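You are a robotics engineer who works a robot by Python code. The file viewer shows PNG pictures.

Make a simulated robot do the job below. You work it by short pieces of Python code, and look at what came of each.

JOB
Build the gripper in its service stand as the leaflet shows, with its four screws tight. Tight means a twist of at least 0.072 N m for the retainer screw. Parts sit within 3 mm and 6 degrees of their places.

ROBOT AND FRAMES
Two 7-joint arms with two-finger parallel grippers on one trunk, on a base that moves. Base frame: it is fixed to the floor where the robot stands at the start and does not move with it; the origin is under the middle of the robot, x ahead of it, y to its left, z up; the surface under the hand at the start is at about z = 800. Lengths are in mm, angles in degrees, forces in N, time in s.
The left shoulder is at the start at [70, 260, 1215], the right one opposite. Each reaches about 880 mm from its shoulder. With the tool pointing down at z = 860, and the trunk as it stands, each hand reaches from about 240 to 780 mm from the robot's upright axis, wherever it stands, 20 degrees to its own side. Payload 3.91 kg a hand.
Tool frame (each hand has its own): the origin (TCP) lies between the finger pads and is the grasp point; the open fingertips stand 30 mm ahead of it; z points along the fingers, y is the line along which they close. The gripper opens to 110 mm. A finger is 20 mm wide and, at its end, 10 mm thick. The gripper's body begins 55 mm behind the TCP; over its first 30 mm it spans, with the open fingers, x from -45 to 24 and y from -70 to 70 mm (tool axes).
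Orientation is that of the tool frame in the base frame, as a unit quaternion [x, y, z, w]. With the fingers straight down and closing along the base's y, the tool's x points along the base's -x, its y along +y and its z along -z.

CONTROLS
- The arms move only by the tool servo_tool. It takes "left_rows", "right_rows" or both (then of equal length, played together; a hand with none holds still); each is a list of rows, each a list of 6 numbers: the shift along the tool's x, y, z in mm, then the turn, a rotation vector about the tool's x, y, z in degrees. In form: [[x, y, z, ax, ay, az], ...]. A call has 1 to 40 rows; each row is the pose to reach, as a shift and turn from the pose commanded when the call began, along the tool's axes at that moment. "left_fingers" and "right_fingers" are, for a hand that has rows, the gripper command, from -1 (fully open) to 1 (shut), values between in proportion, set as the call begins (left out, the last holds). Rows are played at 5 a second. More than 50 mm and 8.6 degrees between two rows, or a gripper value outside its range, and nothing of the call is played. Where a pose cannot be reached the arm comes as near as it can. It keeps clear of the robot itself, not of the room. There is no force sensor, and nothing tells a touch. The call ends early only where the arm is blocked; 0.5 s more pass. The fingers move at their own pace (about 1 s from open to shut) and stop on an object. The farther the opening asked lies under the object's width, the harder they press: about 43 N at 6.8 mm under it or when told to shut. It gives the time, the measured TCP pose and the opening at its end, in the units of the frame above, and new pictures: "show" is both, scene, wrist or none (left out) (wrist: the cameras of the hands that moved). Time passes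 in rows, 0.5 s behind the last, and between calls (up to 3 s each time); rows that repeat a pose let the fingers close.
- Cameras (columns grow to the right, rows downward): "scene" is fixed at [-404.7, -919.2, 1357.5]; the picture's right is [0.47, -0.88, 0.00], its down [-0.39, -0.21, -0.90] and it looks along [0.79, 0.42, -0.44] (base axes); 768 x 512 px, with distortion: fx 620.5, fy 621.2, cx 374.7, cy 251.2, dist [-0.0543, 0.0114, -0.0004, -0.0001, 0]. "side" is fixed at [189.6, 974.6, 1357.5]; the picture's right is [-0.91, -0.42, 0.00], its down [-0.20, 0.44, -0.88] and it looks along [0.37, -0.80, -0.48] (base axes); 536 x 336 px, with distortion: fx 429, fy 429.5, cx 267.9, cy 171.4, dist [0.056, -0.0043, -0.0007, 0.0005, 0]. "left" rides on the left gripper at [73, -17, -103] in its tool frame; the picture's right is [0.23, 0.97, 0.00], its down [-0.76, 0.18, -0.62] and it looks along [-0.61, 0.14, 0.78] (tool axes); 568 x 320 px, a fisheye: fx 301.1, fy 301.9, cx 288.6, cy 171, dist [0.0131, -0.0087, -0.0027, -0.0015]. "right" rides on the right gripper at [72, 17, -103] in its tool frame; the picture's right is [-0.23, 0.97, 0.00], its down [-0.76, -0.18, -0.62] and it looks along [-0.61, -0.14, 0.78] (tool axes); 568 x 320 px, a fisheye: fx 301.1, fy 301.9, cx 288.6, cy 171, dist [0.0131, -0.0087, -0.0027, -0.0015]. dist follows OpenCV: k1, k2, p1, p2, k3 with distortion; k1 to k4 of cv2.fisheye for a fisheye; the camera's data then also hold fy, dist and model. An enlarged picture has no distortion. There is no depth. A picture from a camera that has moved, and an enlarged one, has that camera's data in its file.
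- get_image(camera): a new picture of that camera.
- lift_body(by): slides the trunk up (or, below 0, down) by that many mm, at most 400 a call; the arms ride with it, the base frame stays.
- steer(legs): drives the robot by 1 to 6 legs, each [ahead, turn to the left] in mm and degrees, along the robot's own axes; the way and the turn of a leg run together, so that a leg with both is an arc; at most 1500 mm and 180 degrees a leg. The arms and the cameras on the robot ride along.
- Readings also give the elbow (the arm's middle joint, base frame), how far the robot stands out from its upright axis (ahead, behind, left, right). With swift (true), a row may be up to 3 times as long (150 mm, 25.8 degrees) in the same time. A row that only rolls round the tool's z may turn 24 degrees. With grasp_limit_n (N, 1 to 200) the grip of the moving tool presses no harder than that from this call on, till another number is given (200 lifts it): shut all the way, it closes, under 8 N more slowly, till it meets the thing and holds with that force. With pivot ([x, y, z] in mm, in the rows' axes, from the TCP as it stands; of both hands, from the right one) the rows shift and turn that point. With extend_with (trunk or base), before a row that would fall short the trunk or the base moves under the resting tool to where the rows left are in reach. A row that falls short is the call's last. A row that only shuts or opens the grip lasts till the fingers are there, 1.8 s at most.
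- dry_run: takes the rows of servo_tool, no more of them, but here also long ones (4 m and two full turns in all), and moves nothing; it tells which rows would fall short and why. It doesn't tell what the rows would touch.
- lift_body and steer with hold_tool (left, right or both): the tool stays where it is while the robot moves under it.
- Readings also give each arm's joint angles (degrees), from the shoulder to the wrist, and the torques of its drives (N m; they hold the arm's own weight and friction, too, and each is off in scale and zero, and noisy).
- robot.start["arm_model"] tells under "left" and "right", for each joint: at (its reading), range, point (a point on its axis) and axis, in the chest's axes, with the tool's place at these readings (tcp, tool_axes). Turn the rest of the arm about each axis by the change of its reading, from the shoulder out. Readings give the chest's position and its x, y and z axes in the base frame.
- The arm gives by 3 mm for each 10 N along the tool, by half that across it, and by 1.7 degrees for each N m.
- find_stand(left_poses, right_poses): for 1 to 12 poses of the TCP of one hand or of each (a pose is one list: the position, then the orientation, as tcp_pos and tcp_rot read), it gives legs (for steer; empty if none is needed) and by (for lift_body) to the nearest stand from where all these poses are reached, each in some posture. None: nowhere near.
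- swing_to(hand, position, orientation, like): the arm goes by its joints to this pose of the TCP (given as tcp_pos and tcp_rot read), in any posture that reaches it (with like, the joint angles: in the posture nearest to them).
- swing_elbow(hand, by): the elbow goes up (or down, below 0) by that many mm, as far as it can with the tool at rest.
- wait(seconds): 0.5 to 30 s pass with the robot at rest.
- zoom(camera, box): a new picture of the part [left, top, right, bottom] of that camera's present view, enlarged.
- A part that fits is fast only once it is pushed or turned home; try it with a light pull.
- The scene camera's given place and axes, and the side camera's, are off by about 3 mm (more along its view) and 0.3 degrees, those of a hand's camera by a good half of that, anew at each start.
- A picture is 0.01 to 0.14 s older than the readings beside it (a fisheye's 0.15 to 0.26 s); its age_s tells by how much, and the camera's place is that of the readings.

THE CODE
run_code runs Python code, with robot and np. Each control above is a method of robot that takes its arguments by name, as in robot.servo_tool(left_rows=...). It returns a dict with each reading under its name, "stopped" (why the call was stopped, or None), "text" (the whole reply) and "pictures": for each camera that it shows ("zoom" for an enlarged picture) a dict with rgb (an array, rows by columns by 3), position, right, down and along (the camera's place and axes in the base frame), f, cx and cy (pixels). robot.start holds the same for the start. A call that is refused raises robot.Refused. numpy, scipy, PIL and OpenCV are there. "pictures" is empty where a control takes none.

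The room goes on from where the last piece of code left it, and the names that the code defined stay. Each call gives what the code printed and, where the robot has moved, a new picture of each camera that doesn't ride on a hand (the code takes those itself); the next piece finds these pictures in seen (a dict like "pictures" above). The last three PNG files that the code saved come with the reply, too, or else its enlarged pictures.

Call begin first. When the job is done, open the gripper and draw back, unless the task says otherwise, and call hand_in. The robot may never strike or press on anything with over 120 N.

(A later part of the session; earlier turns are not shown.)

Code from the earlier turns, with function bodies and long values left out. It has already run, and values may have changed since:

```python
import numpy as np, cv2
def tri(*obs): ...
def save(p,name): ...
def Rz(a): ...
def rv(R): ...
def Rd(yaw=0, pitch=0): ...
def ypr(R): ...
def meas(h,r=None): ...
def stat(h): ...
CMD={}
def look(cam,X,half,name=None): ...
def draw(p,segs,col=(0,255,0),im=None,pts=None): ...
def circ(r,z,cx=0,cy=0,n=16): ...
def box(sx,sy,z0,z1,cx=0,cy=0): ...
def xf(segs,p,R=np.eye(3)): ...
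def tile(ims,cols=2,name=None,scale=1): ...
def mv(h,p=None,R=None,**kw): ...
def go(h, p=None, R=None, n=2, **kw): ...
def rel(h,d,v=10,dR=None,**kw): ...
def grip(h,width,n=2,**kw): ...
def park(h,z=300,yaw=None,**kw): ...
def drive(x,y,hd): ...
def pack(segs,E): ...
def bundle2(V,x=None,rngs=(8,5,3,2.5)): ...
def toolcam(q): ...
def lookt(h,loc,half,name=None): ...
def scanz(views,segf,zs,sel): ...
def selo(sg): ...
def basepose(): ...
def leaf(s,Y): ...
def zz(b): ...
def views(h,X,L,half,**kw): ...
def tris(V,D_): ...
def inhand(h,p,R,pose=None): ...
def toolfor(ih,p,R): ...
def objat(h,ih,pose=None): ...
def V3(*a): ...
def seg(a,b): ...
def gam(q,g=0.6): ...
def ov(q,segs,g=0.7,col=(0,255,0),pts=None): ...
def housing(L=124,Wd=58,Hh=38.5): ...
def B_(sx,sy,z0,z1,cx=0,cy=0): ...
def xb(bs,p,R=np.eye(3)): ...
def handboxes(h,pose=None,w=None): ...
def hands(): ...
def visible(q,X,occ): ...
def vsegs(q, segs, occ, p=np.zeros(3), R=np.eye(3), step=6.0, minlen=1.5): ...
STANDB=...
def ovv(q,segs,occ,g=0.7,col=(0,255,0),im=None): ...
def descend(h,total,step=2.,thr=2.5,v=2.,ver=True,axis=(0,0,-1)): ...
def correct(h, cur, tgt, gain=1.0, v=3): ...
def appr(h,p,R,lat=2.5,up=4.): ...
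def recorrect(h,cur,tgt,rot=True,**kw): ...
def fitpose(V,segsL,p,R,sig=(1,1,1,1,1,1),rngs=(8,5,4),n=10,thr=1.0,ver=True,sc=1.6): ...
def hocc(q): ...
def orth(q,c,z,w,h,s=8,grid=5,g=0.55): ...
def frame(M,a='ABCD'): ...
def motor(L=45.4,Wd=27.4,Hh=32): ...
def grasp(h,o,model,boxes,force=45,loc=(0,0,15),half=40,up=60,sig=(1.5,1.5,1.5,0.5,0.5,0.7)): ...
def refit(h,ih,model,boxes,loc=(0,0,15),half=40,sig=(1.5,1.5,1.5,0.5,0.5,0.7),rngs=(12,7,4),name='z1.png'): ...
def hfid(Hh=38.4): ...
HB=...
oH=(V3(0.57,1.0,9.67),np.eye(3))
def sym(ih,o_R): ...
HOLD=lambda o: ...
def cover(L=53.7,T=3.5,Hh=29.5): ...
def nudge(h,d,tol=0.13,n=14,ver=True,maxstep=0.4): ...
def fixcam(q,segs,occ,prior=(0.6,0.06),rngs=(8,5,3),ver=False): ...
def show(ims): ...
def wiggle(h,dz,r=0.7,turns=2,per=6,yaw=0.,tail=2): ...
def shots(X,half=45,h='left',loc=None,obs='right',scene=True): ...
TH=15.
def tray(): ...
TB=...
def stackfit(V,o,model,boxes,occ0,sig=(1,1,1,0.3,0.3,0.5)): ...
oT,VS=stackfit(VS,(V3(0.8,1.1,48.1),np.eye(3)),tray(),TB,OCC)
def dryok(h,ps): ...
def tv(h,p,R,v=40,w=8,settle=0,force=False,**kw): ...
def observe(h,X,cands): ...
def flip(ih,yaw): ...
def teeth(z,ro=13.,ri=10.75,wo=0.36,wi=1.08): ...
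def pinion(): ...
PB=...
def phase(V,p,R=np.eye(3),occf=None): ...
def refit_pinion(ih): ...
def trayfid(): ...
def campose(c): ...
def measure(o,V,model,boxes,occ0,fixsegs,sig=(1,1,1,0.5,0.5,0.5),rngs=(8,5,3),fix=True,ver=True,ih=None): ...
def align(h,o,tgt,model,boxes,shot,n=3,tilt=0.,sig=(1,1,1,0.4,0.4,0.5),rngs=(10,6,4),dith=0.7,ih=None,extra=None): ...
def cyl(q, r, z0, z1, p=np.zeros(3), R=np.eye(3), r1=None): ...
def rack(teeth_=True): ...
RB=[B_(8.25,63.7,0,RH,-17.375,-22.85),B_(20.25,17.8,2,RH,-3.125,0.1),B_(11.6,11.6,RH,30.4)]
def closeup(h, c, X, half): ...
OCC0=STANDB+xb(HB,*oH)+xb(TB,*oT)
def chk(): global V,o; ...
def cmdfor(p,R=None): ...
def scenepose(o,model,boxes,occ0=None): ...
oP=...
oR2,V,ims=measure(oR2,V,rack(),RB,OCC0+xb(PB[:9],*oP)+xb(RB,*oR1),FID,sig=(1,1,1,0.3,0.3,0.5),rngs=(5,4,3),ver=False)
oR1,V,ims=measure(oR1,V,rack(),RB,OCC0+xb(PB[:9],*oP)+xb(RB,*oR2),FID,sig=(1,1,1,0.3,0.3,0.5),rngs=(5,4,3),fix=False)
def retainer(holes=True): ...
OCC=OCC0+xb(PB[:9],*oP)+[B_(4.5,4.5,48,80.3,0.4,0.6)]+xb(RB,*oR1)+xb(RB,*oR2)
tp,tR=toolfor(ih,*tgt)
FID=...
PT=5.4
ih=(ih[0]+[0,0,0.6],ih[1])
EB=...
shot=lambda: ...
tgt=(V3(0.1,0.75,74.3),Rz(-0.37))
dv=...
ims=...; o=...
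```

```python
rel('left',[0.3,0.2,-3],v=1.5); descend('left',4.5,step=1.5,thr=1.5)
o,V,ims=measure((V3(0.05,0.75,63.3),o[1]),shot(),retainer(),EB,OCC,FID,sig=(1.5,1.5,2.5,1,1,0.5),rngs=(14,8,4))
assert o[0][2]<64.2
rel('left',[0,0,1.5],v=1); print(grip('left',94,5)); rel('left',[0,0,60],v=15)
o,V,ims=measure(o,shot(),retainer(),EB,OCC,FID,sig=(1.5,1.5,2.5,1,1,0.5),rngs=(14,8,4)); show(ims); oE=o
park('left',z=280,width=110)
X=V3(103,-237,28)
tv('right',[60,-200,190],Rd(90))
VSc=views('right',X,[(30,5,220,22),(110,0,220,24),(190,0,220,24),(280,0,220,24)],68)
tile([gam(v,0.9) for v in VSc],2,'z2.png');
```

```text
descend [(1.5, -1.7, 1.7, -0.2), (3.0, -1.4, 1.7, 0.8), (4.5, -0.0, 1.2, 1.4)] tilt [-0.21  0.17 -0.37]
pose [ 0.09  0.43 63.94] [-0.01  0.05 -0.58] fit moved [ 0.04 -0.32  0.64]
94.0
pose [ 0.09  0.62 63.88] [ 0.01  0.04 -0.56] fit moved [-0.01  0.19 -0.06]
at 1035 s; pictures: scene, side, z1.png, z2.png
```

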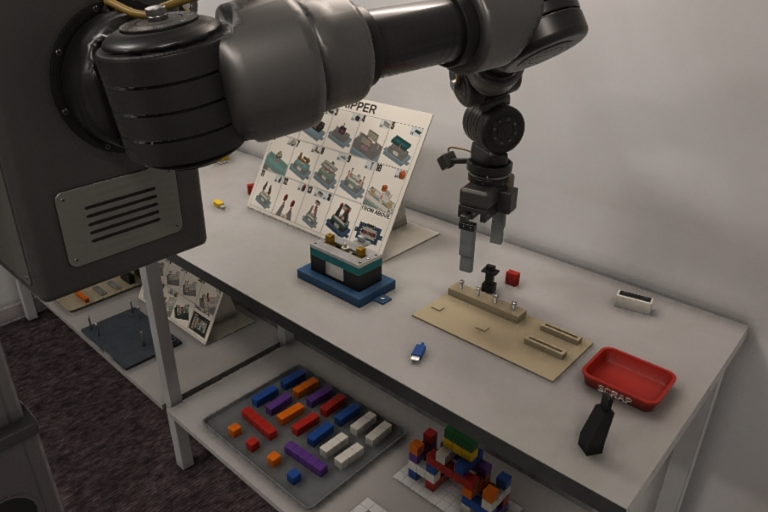

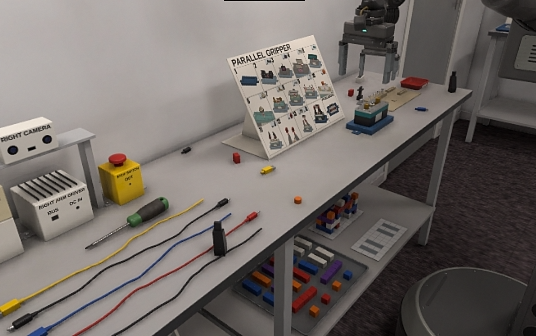

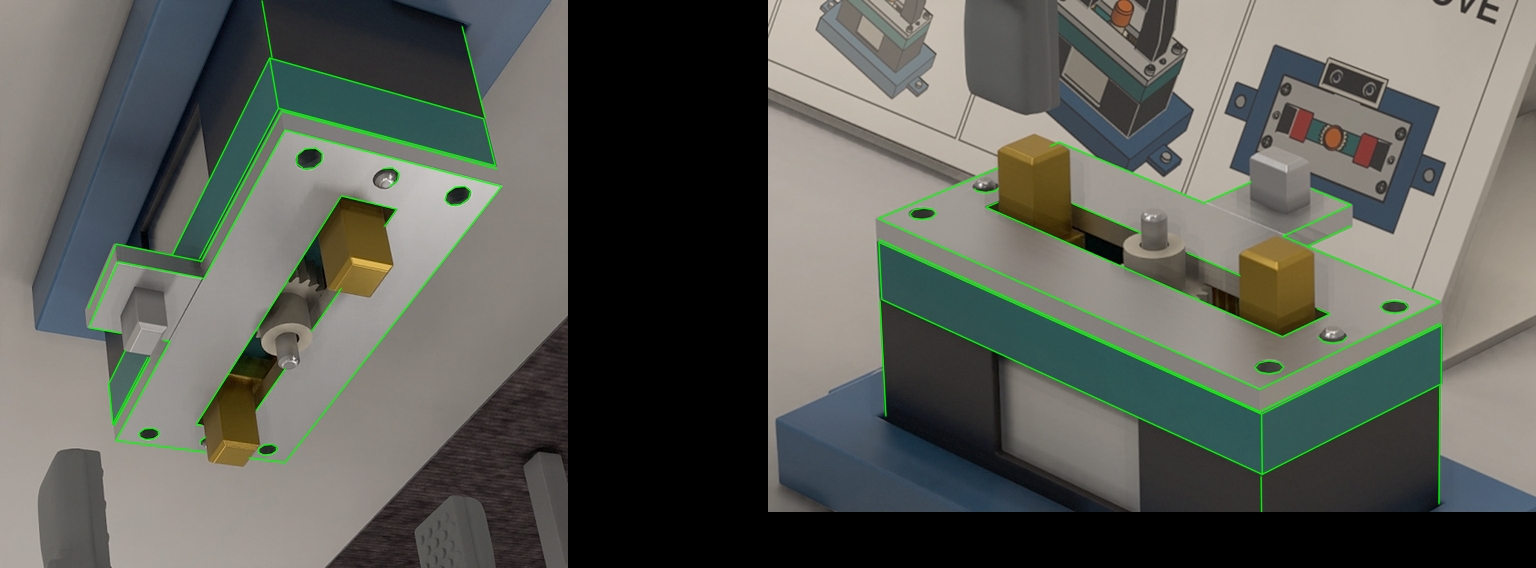

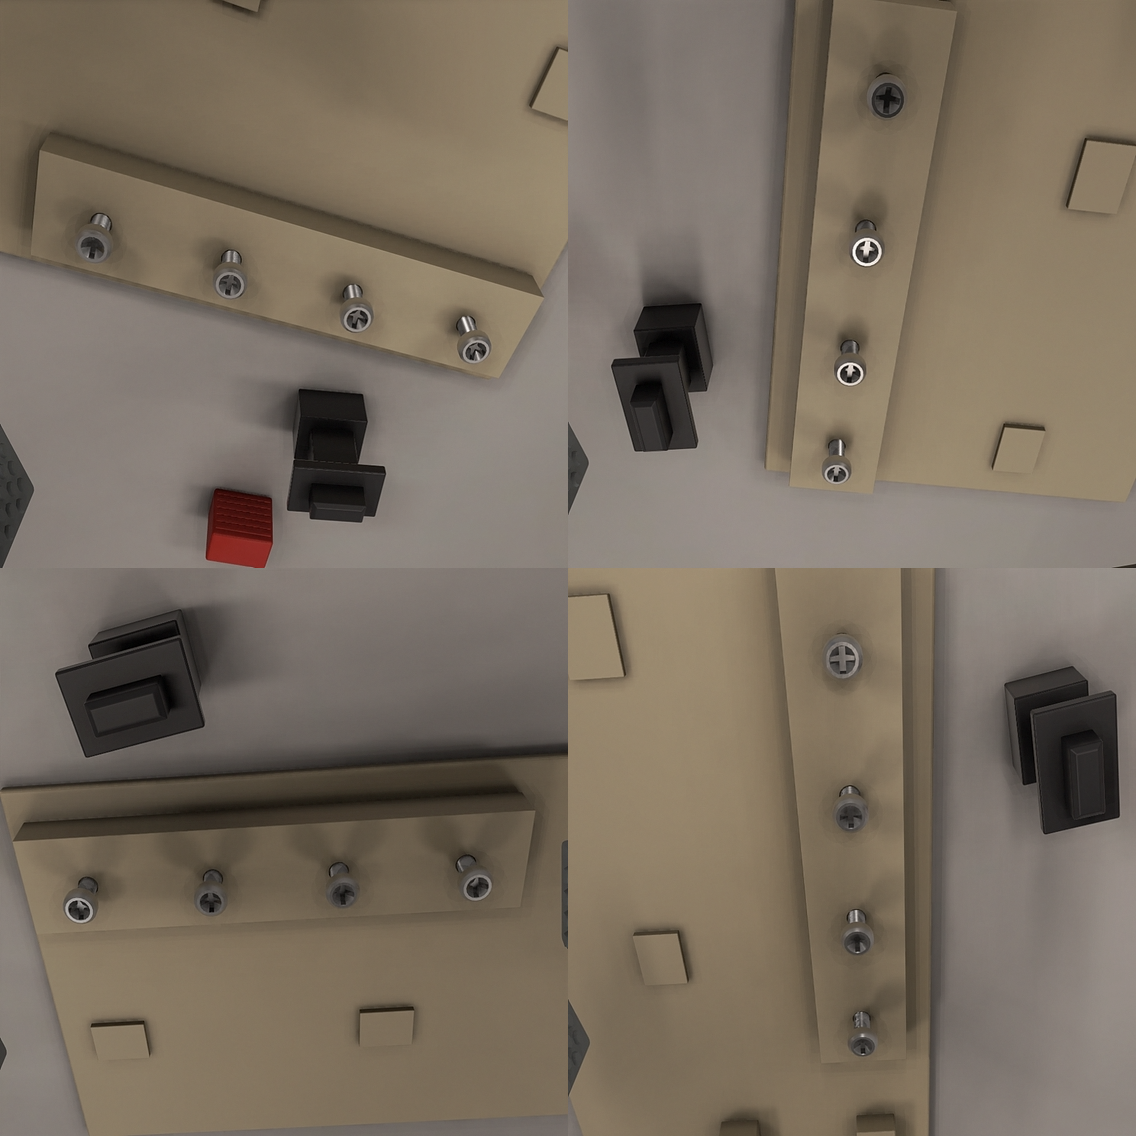

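```python
SC=tris(VSc,dict(s1=[(475,351),(267,474),(80,342),(275,92)],s2=[(357,320),(282,374),(210,334),(282,251)],s3=[(229,286),(298,252),(343,326),(290,374)],s4=[(92,249),(319,99),(478,319),(295,479)],
  hole2=[(352,292),(282,349),(212,311),(283,226)],blk=[(543,296),(306,493),None,None]))
tv('right',[20,-100,170],Rd(90),width=80)
for Y in(-43,44):
    tv('right',[0.5,Y,135],Rd(89.6),settle=1); mv('right',[0.5,Y,66],Rd(89.6),v=12); go('right',[0.5,Y,66],Rd(89.6),n=1)
    print(grip('right',0,8,grasp_limit_n=30)); print(grip('right',80,5)); rel('right',[0,0,69],v=15)
grip('right',110,5)
PT=6.0
EB=[B_(21.1,123,0,PT,18.1),B_(21.1,123,0,PT,-18.1),B_(15.1,13.7,0,PT,0,54.65),B_(15.1,13.7,0,PT,0,-54.65),B_(22.7,25.6,0,PT,40),B_(7,12,PT,PT+11.7,40.9)]
VS=views('right',[5,0,65],[(90,0,240,22),(30,10,240,22),(180,0,240,22),(270,0,240,22)],85)
OCC0=STANDB+xb(HB,*oH)+xb(TB,*oT); POSTS=xb(RB,*oR1)+xb(RB,*oR2)+xb(PB[:5],*oP)
oE,VS=stackfit(VS,(V3(0.5,0.3,63.2),oE[1]),retainer(),EB,OCC0+POSTS)
VS2=VS+[fixcam(look('scene',[0,0,55],60),xf(retainer(),*oE),hands()+OCC0+POSTS+xb(EB,*oE))]
for n,m,o_,b_ in(('tray',trayfid()[:12],oT,TB),('housing',hfid(),oH,HB)):
    r=fitpose(VS2,[vsegs(q,m,hocc(q)+OCC0+xb(EB,*oE),*o_) for q in VS2],*o_,n=5,sig=(1,1,0.05,.01,.01,0.5),rngs=(5,3),ver=False); print(n,r[0],rv(r[1]))
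tile([gam(v,0.9) for v in VS],2,'z1.png'); save(VS2[-1],'z2.png')
```

```text
s1 [ 102.48 -183.91   32.7 ] [1.28, 1.25, 0.54, 1.09]
s2 [ 102.35 -218.91   33.29] [1.42, 1.45, 0.06, 0.87]
s3 [ 102.54 -253.68   33.03] [1.18, 1.38, 0.27, 0.9]
s4 [ 102.42 -288.78   33.45] [1.34, 1.36, 0.2, 0.79]
hole2 [ 102.3  -218.57   17.79] [1.0, 1.38, 0.42, 1.33]
blk [  87.56 -166.48   18.11] [1.32, 1.32]
57.8
80.1
58.0
79.2
fit d [ 0.28 -0.52  0.01 -0.07 -0.07  0.5 ] n 1462 med 0.34 inl 0.95
[ 0.78 -0.22 63.21] [-0.07 -0.02 -0.06]
tray [ 0.78 -0.25 48.17] [-0.01 -0.   -0.07]
housing [ 0.78 -0.11  9.69] [-0.   -0.   -0.16]
at 1077 s; pictures: scene, side, z1.png, z2.png
```

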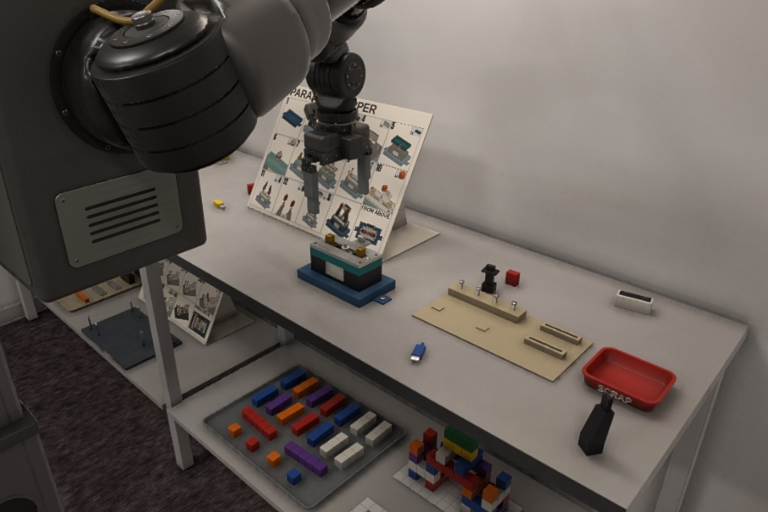

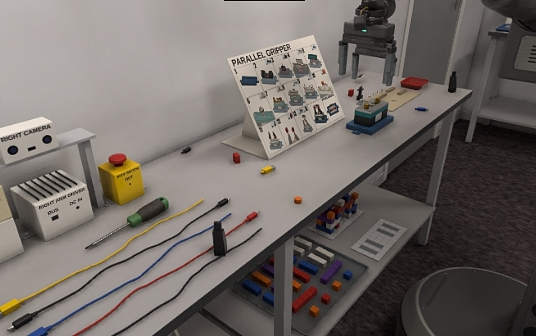

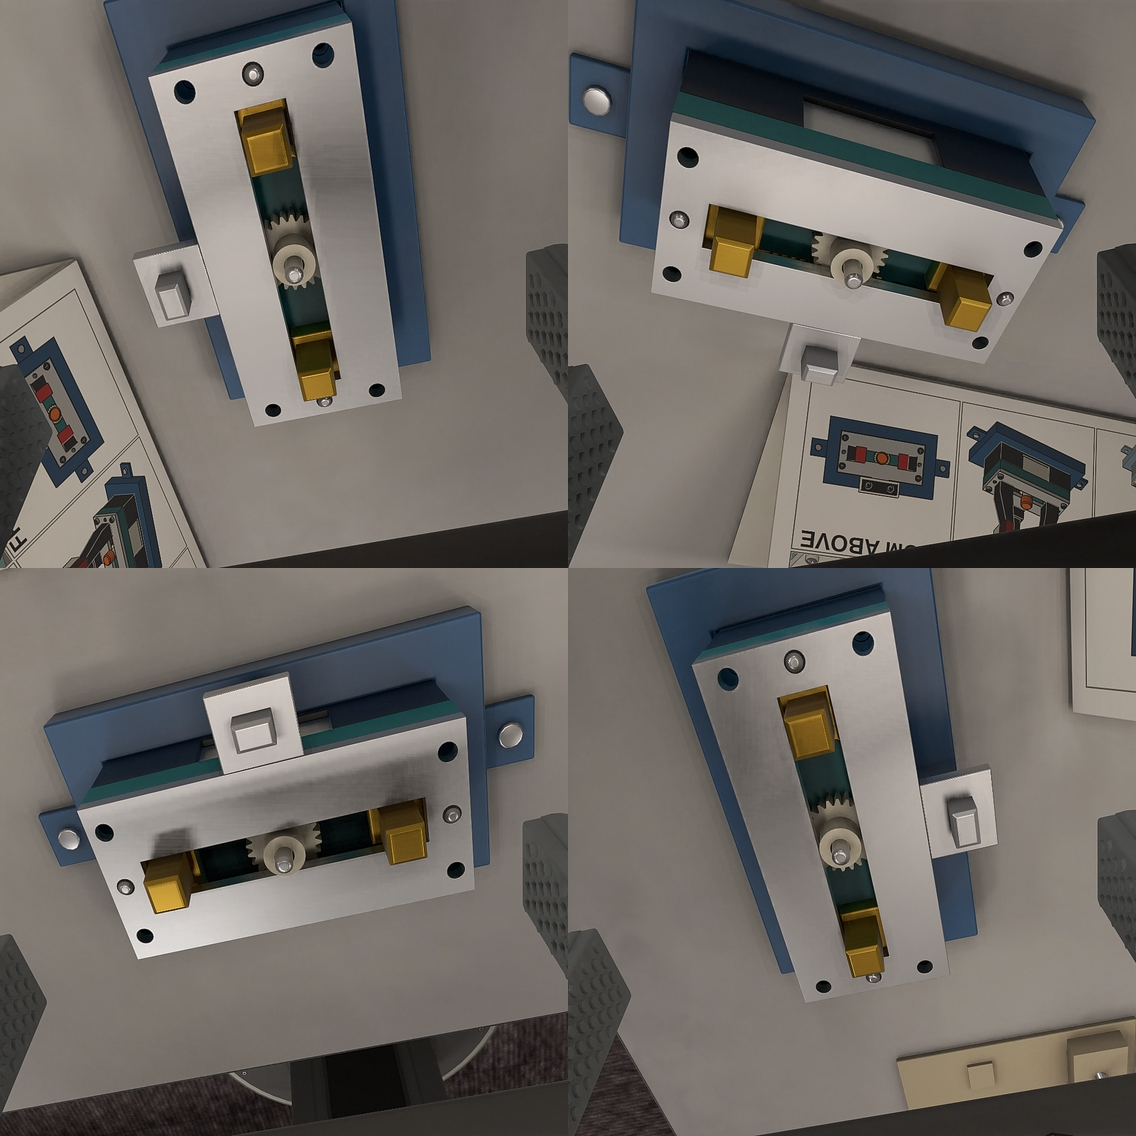

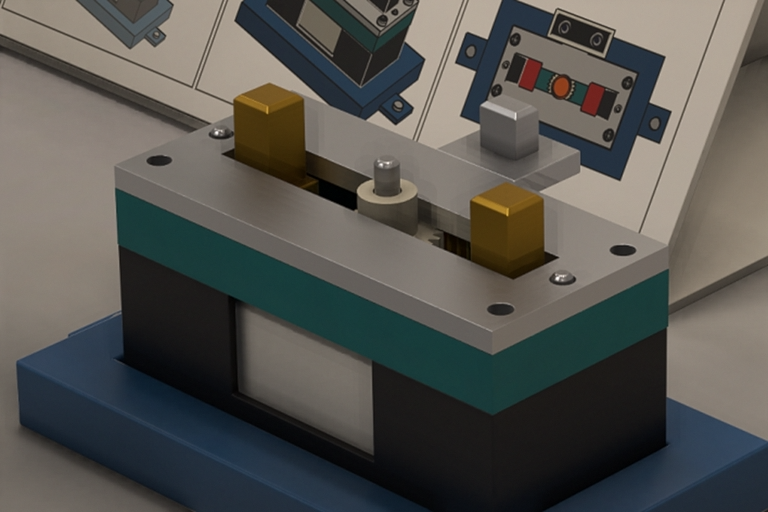

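```python
FID=xf(retainer(),*oE)+xf([s for s in box(57.6,123.3,0.2,TH) if abs(s[0][2]-s[1][2])>5 or s[0][2]<1],oE[0]-[0,0,15.04],oE[1])
OCC=OCC0+POSTS+xb(EB,*oE)
def headfit(q,p,r=3.6):
    return fitpose([q],circ(r,0,0,0,12),p,np.eye(3),sig=(1.5,1.5,0.3,.01,.01,.01),rngs=(14,8,4),n=3,ver=False)[0]
p=V3(102.45,-183.9,33)
tv('right',[60,-120,170],Rd(90),width=24); tv('right',p+[0,0,75],Rd(90),settle=1)
mv('right',p+[0,0,25],Rd(90),v=10); go('right',p+[0,0,25],Rd(90),n=1); stat('right')
q=lookt('right',[0,0,28],16); s=look('scene',p,22)
tile([draw(q,circ(4.5,0,*p[:2]) and xf(circ(4.5,-1)+circ(4.5,-4.2),p),im=gam(q,0.8)),gam(s,0.8)],2,'z1.png');
```

```text
right p [ 103.1  -182.83   59.4 ] ypr [90.44 -0.16 -0.02] w 23.8 q [89.4, 13.4, -120.9, 67.9, -60.7, 10.5, 57.6] dcmd [0.65 1.07 1.4 ]
at 1089 s; pictures: scene, side, z1.png
```

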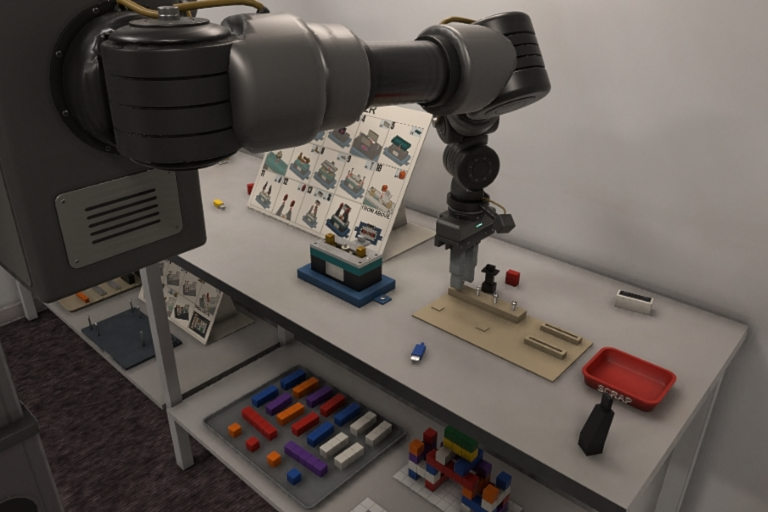

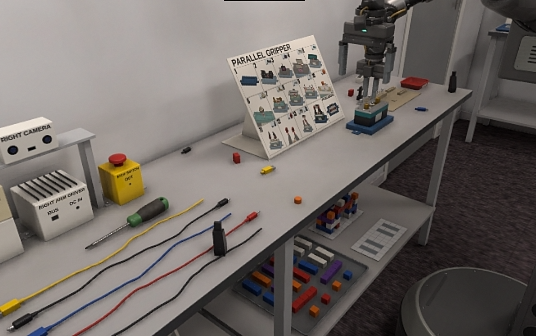

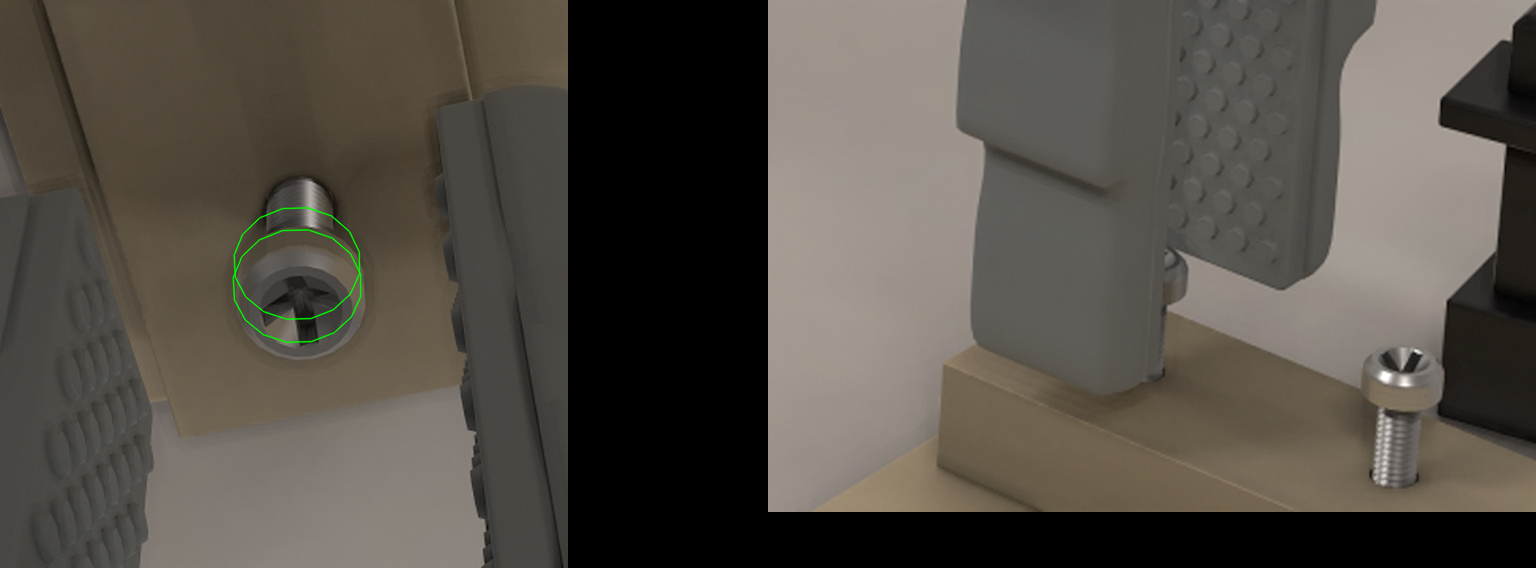

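```python
import inspect
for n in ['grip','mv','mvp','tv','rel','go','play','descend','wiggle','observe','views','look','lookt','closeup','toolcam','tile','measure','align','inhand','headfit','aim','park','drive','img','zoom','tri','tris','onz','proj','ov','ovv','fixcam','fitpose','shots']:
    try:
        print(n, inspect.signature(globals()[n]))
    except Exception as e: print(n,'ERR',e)
print(CMD['right'], meas('right'))
import os; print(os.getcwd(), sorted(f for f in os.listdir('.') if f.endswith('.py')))
```

```text
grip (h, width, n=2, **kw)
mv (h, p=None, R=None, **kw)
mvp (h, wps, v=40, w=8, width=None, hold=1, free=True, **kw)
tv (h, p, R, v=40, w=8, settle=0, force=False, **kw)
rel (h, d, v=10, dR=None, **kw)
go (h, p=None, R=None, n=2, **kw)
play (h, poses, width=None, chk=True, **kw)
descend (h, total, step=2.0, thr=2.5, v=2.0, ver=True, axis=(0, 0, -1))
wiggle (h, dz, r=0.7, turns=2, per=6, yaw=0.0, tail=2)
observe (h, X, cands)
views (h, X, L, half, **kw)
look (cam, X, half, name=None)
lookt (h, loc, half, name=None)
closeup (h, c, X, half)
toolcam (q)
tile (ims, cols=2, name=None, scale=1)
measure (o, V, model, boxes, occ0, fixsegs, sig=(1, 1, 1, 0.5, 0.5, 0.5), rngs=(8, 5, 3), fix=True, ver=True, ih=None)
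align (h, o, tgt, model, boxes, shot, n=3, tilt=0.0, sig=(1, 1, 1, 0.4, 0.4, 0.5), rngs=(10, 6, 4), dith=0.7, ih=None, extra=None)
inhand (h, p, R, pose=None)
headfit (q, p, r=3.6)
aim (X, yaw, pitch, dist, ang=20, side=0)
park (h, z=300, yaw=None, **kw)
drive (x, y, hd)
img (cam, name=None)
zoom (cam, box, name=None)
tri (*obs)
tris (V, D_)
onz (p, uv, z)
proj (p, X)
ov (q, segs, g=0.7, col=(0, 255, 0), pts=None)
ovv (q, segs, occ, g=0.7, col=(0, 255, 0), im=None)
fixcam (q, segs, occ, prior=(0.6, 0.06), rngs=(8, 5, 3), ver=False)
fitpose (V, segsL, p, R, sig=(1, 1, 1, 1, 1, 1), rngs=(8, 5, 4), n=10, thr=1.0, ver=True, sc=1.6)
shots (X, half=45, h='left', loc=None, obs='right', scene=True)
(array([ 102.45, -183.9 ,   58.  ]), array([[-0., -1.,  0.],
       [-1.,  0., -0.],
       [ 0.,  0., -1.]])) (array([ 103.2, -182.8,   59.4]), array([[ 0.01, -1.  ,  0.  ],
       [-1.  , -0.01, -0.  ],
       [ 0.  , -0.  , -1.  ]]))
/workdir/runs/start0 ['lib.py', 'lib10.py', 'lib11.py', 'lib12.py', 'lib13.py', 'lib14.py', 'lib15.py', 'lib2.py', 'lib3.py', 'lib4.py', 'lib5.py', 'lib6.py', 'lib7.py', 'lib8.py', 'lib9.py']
at 1089 s; pictures: none, as the robot has not moved
```

```python
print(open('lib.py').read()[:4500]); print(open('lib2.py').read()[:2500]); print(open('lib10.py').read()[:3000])
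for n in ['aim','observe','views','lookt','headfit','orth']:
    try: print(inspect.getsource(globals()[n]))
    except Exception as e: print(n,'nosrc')
q=lookt('right',(0,0,30),35); save(gam(q,0.7),'z1.png')
```

```text
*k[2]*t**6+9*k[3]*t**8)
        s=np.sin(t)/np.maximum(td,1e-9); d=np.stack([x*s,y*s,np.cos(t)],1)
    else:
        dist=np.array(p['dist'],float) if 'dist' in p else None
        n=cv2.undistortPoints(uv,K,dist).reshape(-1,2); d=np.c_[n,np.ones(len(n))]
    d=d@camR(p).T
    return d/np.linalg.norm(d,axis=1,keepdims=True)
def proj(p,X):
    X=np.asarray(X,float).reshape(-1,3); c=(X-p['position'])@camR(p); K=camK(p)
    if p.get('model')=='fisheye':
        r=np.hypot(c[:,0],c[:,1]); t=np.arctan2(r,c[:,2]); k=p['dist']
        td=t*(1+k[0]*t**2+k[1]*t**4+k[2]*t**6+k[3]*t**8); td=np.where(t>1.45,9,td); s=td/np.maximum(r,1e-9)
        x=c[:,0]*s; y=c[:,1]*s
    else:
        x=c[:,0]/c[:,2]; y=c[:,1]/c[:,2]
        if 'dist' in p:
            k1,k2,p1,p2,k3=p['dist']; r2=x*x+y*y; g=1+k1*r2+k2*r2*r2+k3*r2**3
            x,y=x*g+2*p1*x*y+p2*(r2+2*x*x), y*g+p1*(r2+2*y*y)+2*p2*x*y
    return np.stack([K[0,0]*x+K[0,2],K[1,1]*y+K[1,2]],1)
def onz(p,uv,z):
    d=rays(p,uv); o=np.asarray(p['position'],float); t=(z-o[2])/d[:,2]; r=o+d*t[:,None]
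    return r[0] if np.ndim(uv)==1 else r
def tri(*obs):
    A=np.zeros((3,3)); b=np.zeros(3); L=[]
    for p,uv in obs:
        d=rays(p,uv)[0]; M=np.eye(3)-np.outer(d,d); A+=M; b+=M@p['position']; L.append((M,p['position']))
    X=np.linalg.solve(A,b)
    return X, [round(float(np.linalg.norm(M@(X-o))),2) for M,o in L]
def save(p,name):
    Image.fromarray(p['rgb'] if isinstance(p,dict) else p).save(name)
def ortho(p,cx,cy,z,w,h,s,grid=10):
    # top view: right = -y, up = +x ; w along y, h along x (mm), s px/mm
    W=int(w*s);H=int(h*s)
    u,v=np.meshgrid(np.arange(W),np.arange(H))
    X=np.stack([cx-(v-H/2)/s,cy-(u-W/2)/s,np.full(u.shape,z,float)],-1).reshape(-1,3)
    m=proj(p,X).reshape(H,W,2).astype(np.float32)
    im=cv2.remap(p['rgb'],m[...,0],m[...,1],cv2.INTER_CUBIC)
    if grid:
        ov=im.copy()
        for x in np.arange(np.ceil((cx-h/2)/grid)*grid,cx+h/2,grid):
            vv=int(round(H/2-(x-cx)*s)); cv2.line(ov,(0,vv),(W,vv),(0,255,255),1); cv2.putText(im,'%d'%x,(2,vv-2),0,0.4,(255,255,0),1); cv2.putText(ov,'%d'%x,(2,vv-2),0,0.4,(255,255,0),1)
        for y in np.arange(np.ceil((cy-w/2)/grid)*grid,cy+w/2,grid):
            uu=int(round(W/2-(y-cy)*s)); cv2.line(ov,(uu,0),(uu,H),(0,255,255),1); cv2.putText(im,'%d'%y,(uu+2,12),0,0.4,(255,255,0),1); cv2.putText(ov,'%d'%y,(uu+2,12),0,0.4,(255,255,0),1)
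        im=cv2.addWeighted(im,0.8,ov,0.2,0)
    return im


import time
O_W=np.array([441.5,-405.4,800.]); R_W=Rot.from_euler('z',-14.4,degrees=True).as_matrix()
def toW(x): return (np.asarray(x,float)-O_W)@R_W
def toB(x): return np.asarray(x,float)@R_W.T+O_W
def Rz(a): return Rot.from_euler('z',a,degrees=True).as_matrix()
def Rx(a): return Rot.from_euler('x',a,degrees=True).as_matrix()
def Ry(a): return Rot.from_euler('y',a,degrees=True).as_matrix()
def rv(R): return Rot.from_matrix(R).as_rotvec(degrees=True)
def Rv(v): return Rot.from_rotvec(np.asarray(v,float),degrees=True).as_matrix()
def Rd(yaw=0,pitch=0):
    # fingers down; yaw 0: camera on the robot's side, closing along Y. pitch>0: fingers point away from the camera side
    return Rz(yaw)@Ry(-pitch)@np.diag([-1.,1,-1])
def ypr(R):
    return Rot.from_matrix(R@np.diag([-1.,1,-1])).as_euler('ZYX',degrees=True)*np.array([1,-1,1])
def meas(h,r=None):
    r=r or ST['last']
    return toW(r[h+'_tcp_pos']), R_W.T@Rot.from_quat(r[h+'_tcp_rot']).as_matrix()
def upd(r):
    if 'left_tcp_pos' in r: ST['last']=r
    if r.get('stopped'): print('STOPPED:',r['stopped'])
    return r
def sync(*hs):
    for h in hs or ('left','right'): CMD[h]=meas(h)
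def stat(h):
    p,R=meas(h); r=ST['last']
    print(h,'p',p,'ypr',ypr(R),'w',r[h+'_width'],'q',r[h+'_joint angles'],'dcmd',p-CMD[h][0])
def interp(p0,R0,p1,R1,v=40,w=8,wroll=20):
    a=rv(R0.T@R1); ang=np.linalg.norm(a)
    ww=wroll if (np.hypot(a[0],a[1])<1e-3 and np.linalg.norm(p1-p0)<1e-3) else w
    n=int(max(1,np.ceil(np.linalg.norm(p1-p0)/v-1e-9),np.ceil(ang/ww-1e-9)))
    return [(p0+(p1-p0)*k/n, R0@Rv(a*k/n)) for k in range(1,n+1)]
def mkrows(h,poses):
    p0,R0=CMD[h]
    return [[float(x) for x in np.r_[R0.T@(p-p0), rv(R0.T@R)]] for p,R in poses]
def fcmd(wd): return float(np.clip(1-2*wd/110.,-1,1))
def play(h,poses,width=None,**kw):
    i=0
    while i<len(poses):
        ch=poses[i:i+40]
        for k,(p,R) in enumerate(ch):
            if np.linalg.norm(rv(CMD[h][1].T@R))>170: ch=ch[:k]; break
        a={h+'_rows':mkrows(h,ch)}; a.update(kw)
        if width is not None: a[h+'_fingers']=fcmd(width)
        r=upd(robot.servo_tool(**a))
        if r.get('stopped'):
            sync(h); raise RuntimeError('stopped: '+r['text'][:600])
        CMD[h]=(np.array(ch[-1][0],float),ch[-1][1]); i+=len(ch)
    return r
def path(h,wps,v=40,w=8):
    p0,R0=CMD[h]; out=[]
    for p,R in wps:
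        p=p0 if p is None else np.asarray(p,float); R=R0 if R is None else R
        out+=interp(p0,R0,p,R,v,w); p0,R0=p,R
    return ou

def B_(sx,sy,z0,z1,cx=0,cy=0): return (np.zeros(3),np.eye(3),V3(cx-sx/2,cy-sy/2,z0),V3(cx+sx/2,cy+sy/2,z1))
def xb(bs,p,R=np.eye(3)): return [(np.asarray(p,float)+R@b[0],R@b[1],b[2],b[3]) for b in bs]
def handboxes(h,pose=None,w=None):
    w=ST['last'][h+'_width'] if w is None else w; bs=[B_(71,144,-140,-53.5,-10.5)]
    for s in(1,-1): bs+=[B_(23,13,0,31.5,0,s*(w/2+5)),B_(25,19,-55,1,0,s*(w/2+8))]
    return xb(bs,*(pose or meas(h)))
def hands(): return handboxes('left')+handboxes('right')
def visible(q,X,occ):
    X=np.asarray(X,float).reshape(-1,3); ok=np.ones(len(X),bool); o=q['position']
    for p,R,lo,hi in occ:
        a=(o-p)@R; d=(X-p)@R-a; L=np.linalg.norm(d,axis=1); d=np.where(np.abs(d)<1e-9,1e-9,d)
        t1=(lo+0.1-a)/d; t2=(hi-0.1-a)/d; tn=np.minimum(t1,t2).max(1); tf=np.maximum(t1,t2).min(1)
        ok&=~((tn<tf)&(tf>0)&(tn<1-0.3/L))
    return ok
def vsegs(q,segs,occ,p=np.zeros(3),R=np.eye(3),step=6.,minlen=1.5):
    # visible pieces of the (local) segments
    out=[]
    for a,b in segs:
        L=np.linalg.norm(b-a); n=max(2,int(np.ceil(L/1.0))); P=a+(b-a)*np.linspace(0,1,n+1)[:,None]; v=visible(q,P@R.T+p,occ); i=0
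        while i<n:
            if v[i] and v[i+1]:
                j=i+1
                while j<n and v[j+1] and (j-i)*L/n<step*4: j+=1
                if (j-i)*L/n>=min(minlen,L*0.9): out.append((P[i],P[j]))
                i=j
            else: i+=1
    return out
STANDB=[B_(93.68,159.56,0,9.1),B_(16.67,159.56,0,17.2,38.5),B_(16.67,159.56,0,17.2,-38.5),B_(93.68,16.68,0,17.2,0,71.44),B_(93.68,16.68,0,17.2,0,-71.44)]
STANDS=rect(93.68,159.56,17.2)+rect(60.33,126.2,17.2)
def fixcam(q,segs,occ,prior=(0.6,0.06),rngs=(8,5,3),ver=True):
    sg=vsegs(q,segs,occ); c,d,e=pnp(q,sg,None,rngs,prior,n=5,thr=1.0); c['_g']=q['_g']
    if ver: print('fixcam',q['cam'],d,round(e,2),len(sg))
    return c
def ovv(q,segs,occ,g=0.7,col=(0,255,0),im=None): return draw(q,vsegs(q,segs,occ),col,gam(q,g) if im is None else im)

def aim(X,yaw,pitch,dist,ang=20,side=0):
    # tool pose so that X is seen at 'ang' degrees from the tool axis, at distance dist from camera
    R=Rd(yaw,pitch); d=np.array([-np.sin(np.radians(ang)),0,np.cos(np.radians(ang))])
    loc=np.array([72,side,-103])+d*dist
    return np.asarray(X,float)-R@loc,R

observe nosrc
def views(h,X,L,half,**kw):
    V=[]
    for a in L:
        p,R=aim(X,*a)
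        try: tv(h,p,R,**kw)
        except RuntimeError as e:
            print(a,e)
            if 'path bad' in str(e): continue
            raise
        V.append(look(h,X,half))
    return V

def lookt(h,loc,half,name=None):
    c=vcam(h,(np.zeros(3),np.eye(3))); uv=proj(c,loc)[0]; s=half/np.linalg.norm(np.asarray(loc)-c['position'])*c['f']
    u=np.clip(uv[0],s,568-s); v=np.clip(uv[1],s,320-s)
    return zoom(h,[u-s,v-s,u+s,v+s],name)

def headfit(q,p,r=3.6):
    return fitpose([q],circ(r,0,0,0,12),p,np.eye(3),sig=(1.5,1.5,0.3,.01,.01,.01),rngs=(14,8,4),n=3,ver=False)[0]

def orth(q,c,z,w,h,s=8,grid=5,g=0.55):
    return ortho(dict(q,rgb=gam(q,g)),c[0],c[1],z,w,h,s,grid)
at 1089 s; pictures: z1.png
```

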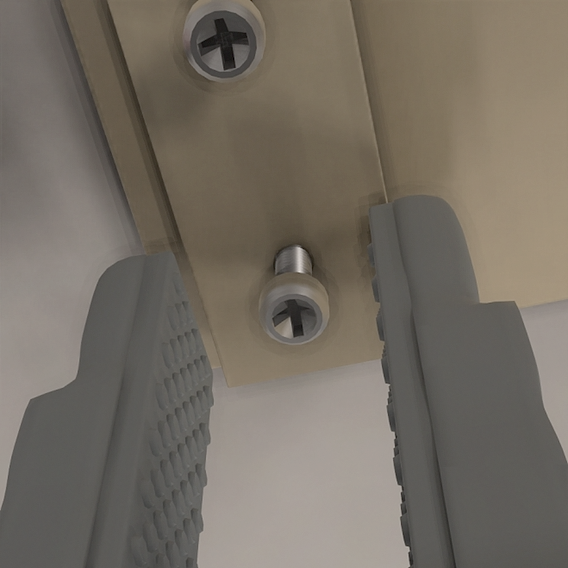

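```python
w=grip('right',0,8,grasp_limit_n=25); print(w); stat('right')
q=lookt('right',(0,0,30),25); s=look('scene',(102.4,-184,30),50); tile([gam(q,0.7),gam(s,0.7)],2,'z1.png')
```

```text
8.2
right p [ 102.87 -182.37   59.2 ] ypr [90.44 -0.16 -0.02] w 8.2 q [89.4, 13.3, -120.9, 68.0, -60.8, 10.5, 57.7] dcmd [0.42 1.53 1.2 ]
at 1092 s; pictures: scene, side, z1.png
```

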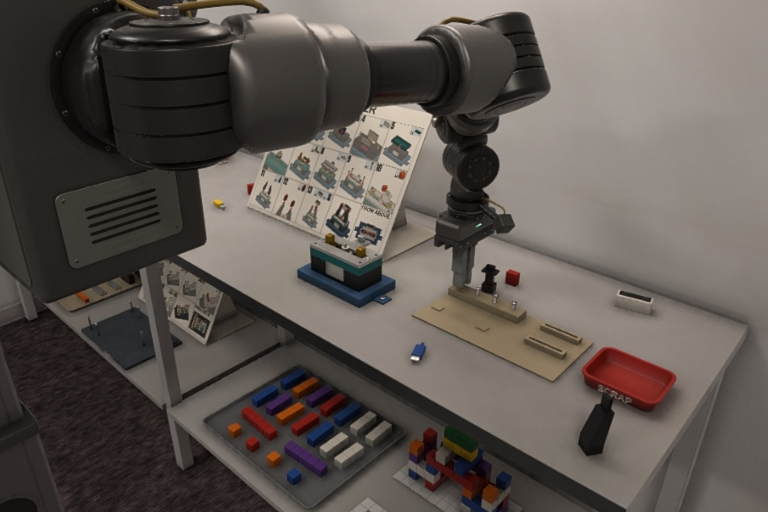

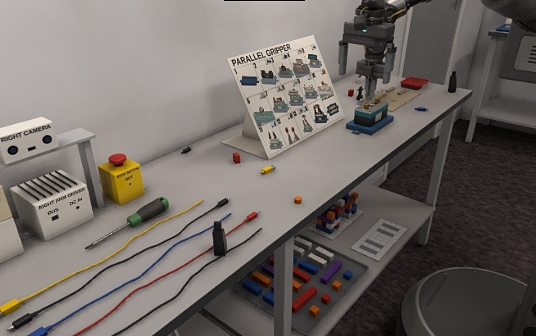

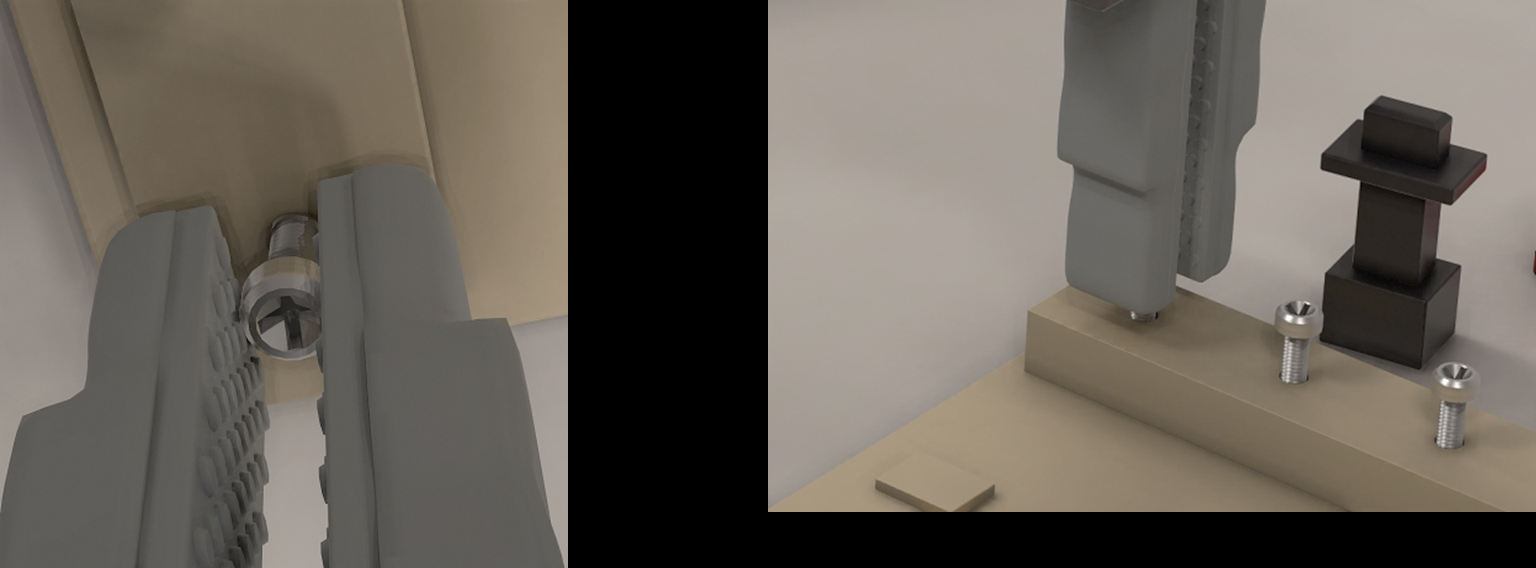

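```python
rel('right',(0,0,8),v=2); print(meas('right')[0]-CMD['right'][0]); rel('right',(0,0,14),v=3); rel('right',(0,0,20),v=6); stat('right')
P=meas('right')[0]
q=lookt('right',(0,0,38),25); s=look('scene',P-[0,0,45],50); tile([gam(q,0.7),gam(s,0.7)],2,'z1.png')
```

```text
[-0.33  1.64 -0.1 ]
right p [ 101.11 -183.15   99.9 ] ypr [90.44 -0.16 -0.02] w 8.2 q [93.5, 14.9, -118.7, 72.0, -64.4, 11.5, 59.0] dcmd [-1.34  0.75 -0.1 ]
at 1097 s; pictures: scene, side, z1.png
```

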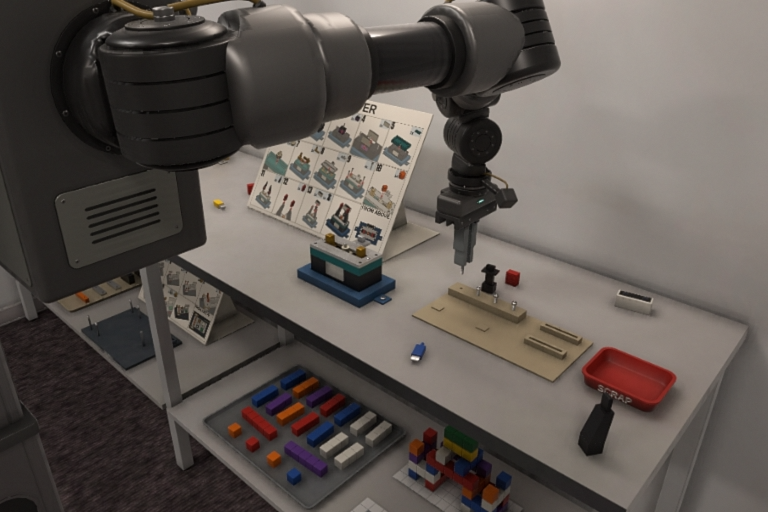

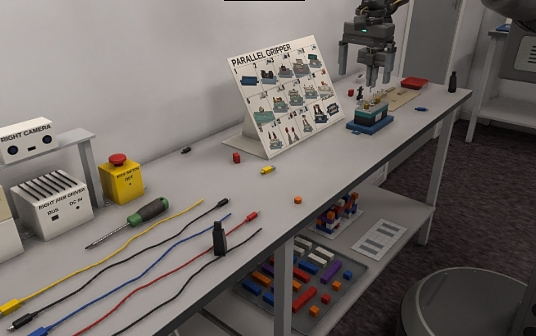

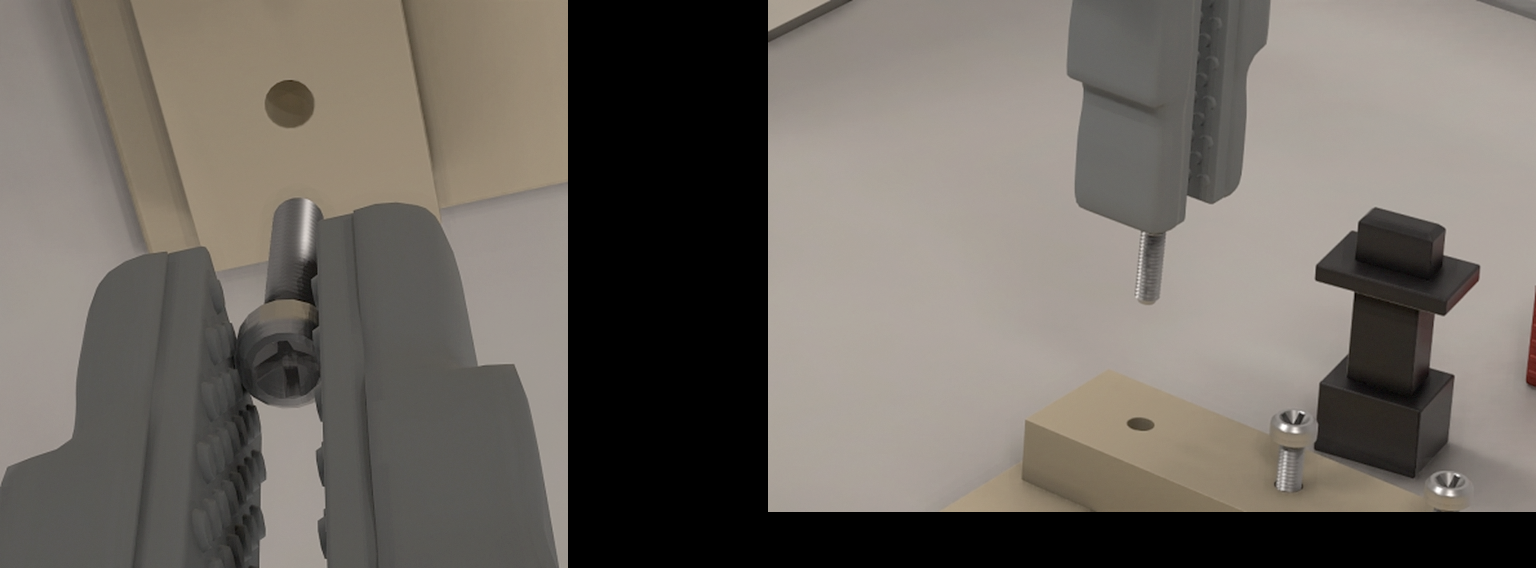

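```python
HOLE={k:oE[0]+oE[1]@V3(a*19.9,b*55.85,6) for k,(a,b) in dict(A=(-1,-1),B=(1,-1),C=(1,1),D=(-1,1)).items()}; print(HOLE)
mv('right',V3(102,-184,170))
tv('right',HOLE['A']+[0,0,95],Rd(40))
go('right',HOLE['A']+[0,0,62],Rd(40),n=1,v=10)
observe('left',HOLE['A']+[0,0,8],[(-60,32,310,20),(-60,35,330,20),(-50,35,330,20)])
V=[lookt('right',(0,0,48),28),look('left',HOLE['A']+[0,0,14],35),look('scene',HOLE['A']+[0,0,14],55)]
occ=hands()+OCC
show([ovv(q,FID,occ) for q in V])
```

```text
{'A': array([-19.18, -56.05,  69.26]), 'B': array([ 20.62, -56.08,  69.28]), 'C': array([20.73, 55.62, 69.15]), 'D': array([-19.07,  55.65,  69.14])}
observer (-60, 32, 310, 20) [-83.5   55.36 218.93]
at 1106 s; pictures: scene, side, z1.png, z2.png
```

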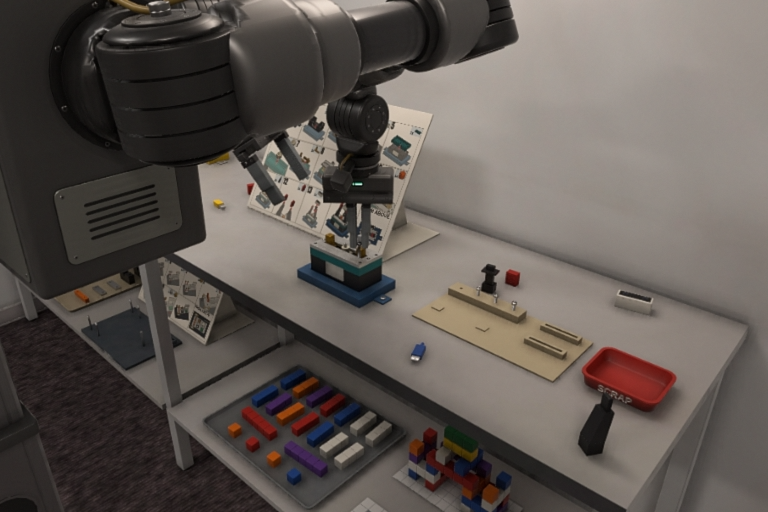

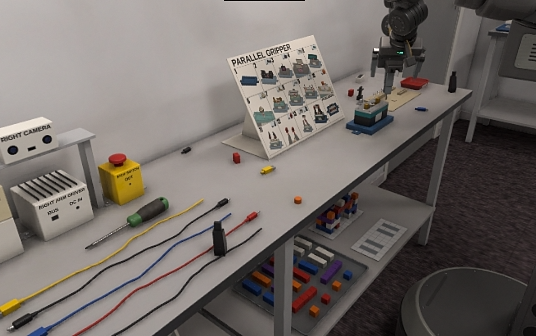

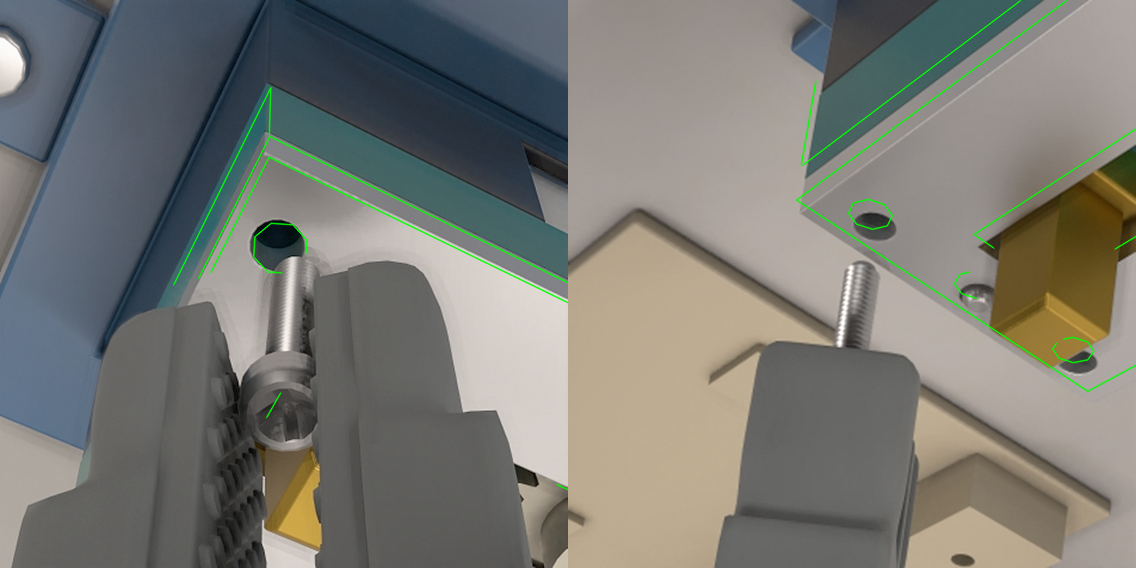

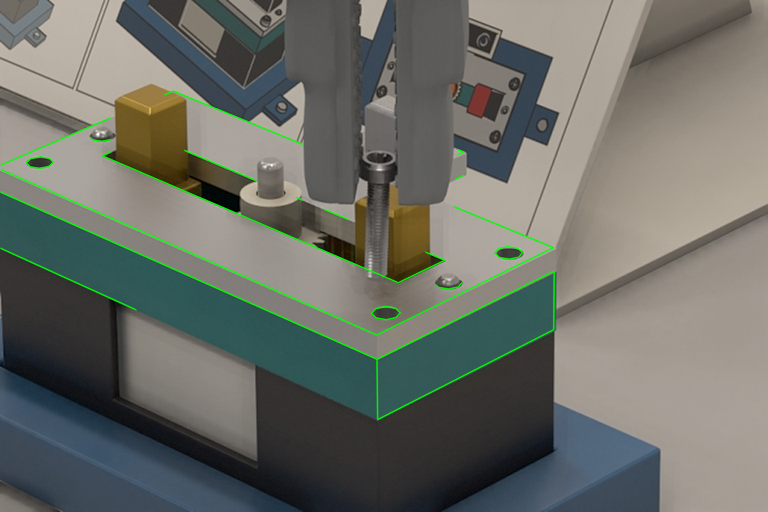

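```python
Vf=[fixcam(q,FID,occ,rngs=(16,8,4,3),ver=True) for q in V]
print(tri((Vf[0],(297,272)),(Vf[1],(293,270)),(Vf[2],(376,274))))
print(tri((Vf[0],(287,418)),(Vf[2],(379,160))))
def sfit(V,p,R,L=25,sig=(1.5,1.5,0.01,2,2,0.01),rngs=(10,6,4),top=17):
    for k in range(2):
        occ=hands()+OCC
        p,R=fitpose(V,[vsegs(q,[s for z0,z1 in((1.5,6),(6,11),(11,top)) for s in cyl(q,2.5,z0,z1,p,R)],occ,p,R) for q in V],p,R,sig=sig,rngs=rngs if k==0 else (4,3),n=6,ver=k==1)
    return p,R
def sdraw(q,p,R,L=25):
    return xf(cyl(q,2.5,0.5,L,p,R)+circ(2.0,0)+circ(3.6,L+4.3)+cyl(q,4.5,L+0.5,L+3.3,p,R),p,R)
p0=tri((Vf[0],(297,272)),(Vf[1],(293,270)),(Vf[2],(376,274)))[0]
oS=sfit(Vf,p0,np.eye(3)); print(oS[0],rv(oS[1]))
show([draw(q,sdraw(q,*oS),(255,0,255),ovv(q,FID,occ)) for q in Vf])
```

```text
fixcam right [ 0.71  0.68 -1.24  0.06  0.01 -0.01] 0.51 42
fixcam left [-0.78  0.08 -0.84  0.08  0.07 -0.04] 0.39 81
fixcam scene [ 0.5   0.7  -0.32 -0.03 -0.03  0.02] 0.33 75
(array([-21.09, -54.57,  78.83]), [0.21, 0.2, 0.39])
(array([-19.52, -54.69, 106.17]), [0.02, 0.02])
fit d [ 0.05  0.06 -0.    0.04  0.2   0.  ] n 66 med 0.15 inl 1.00
[-20.47 -54.18  78.83] [ 1.62  1.2  -0.  ]
at 1106 s; pictures: z1.png, z2.png
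```

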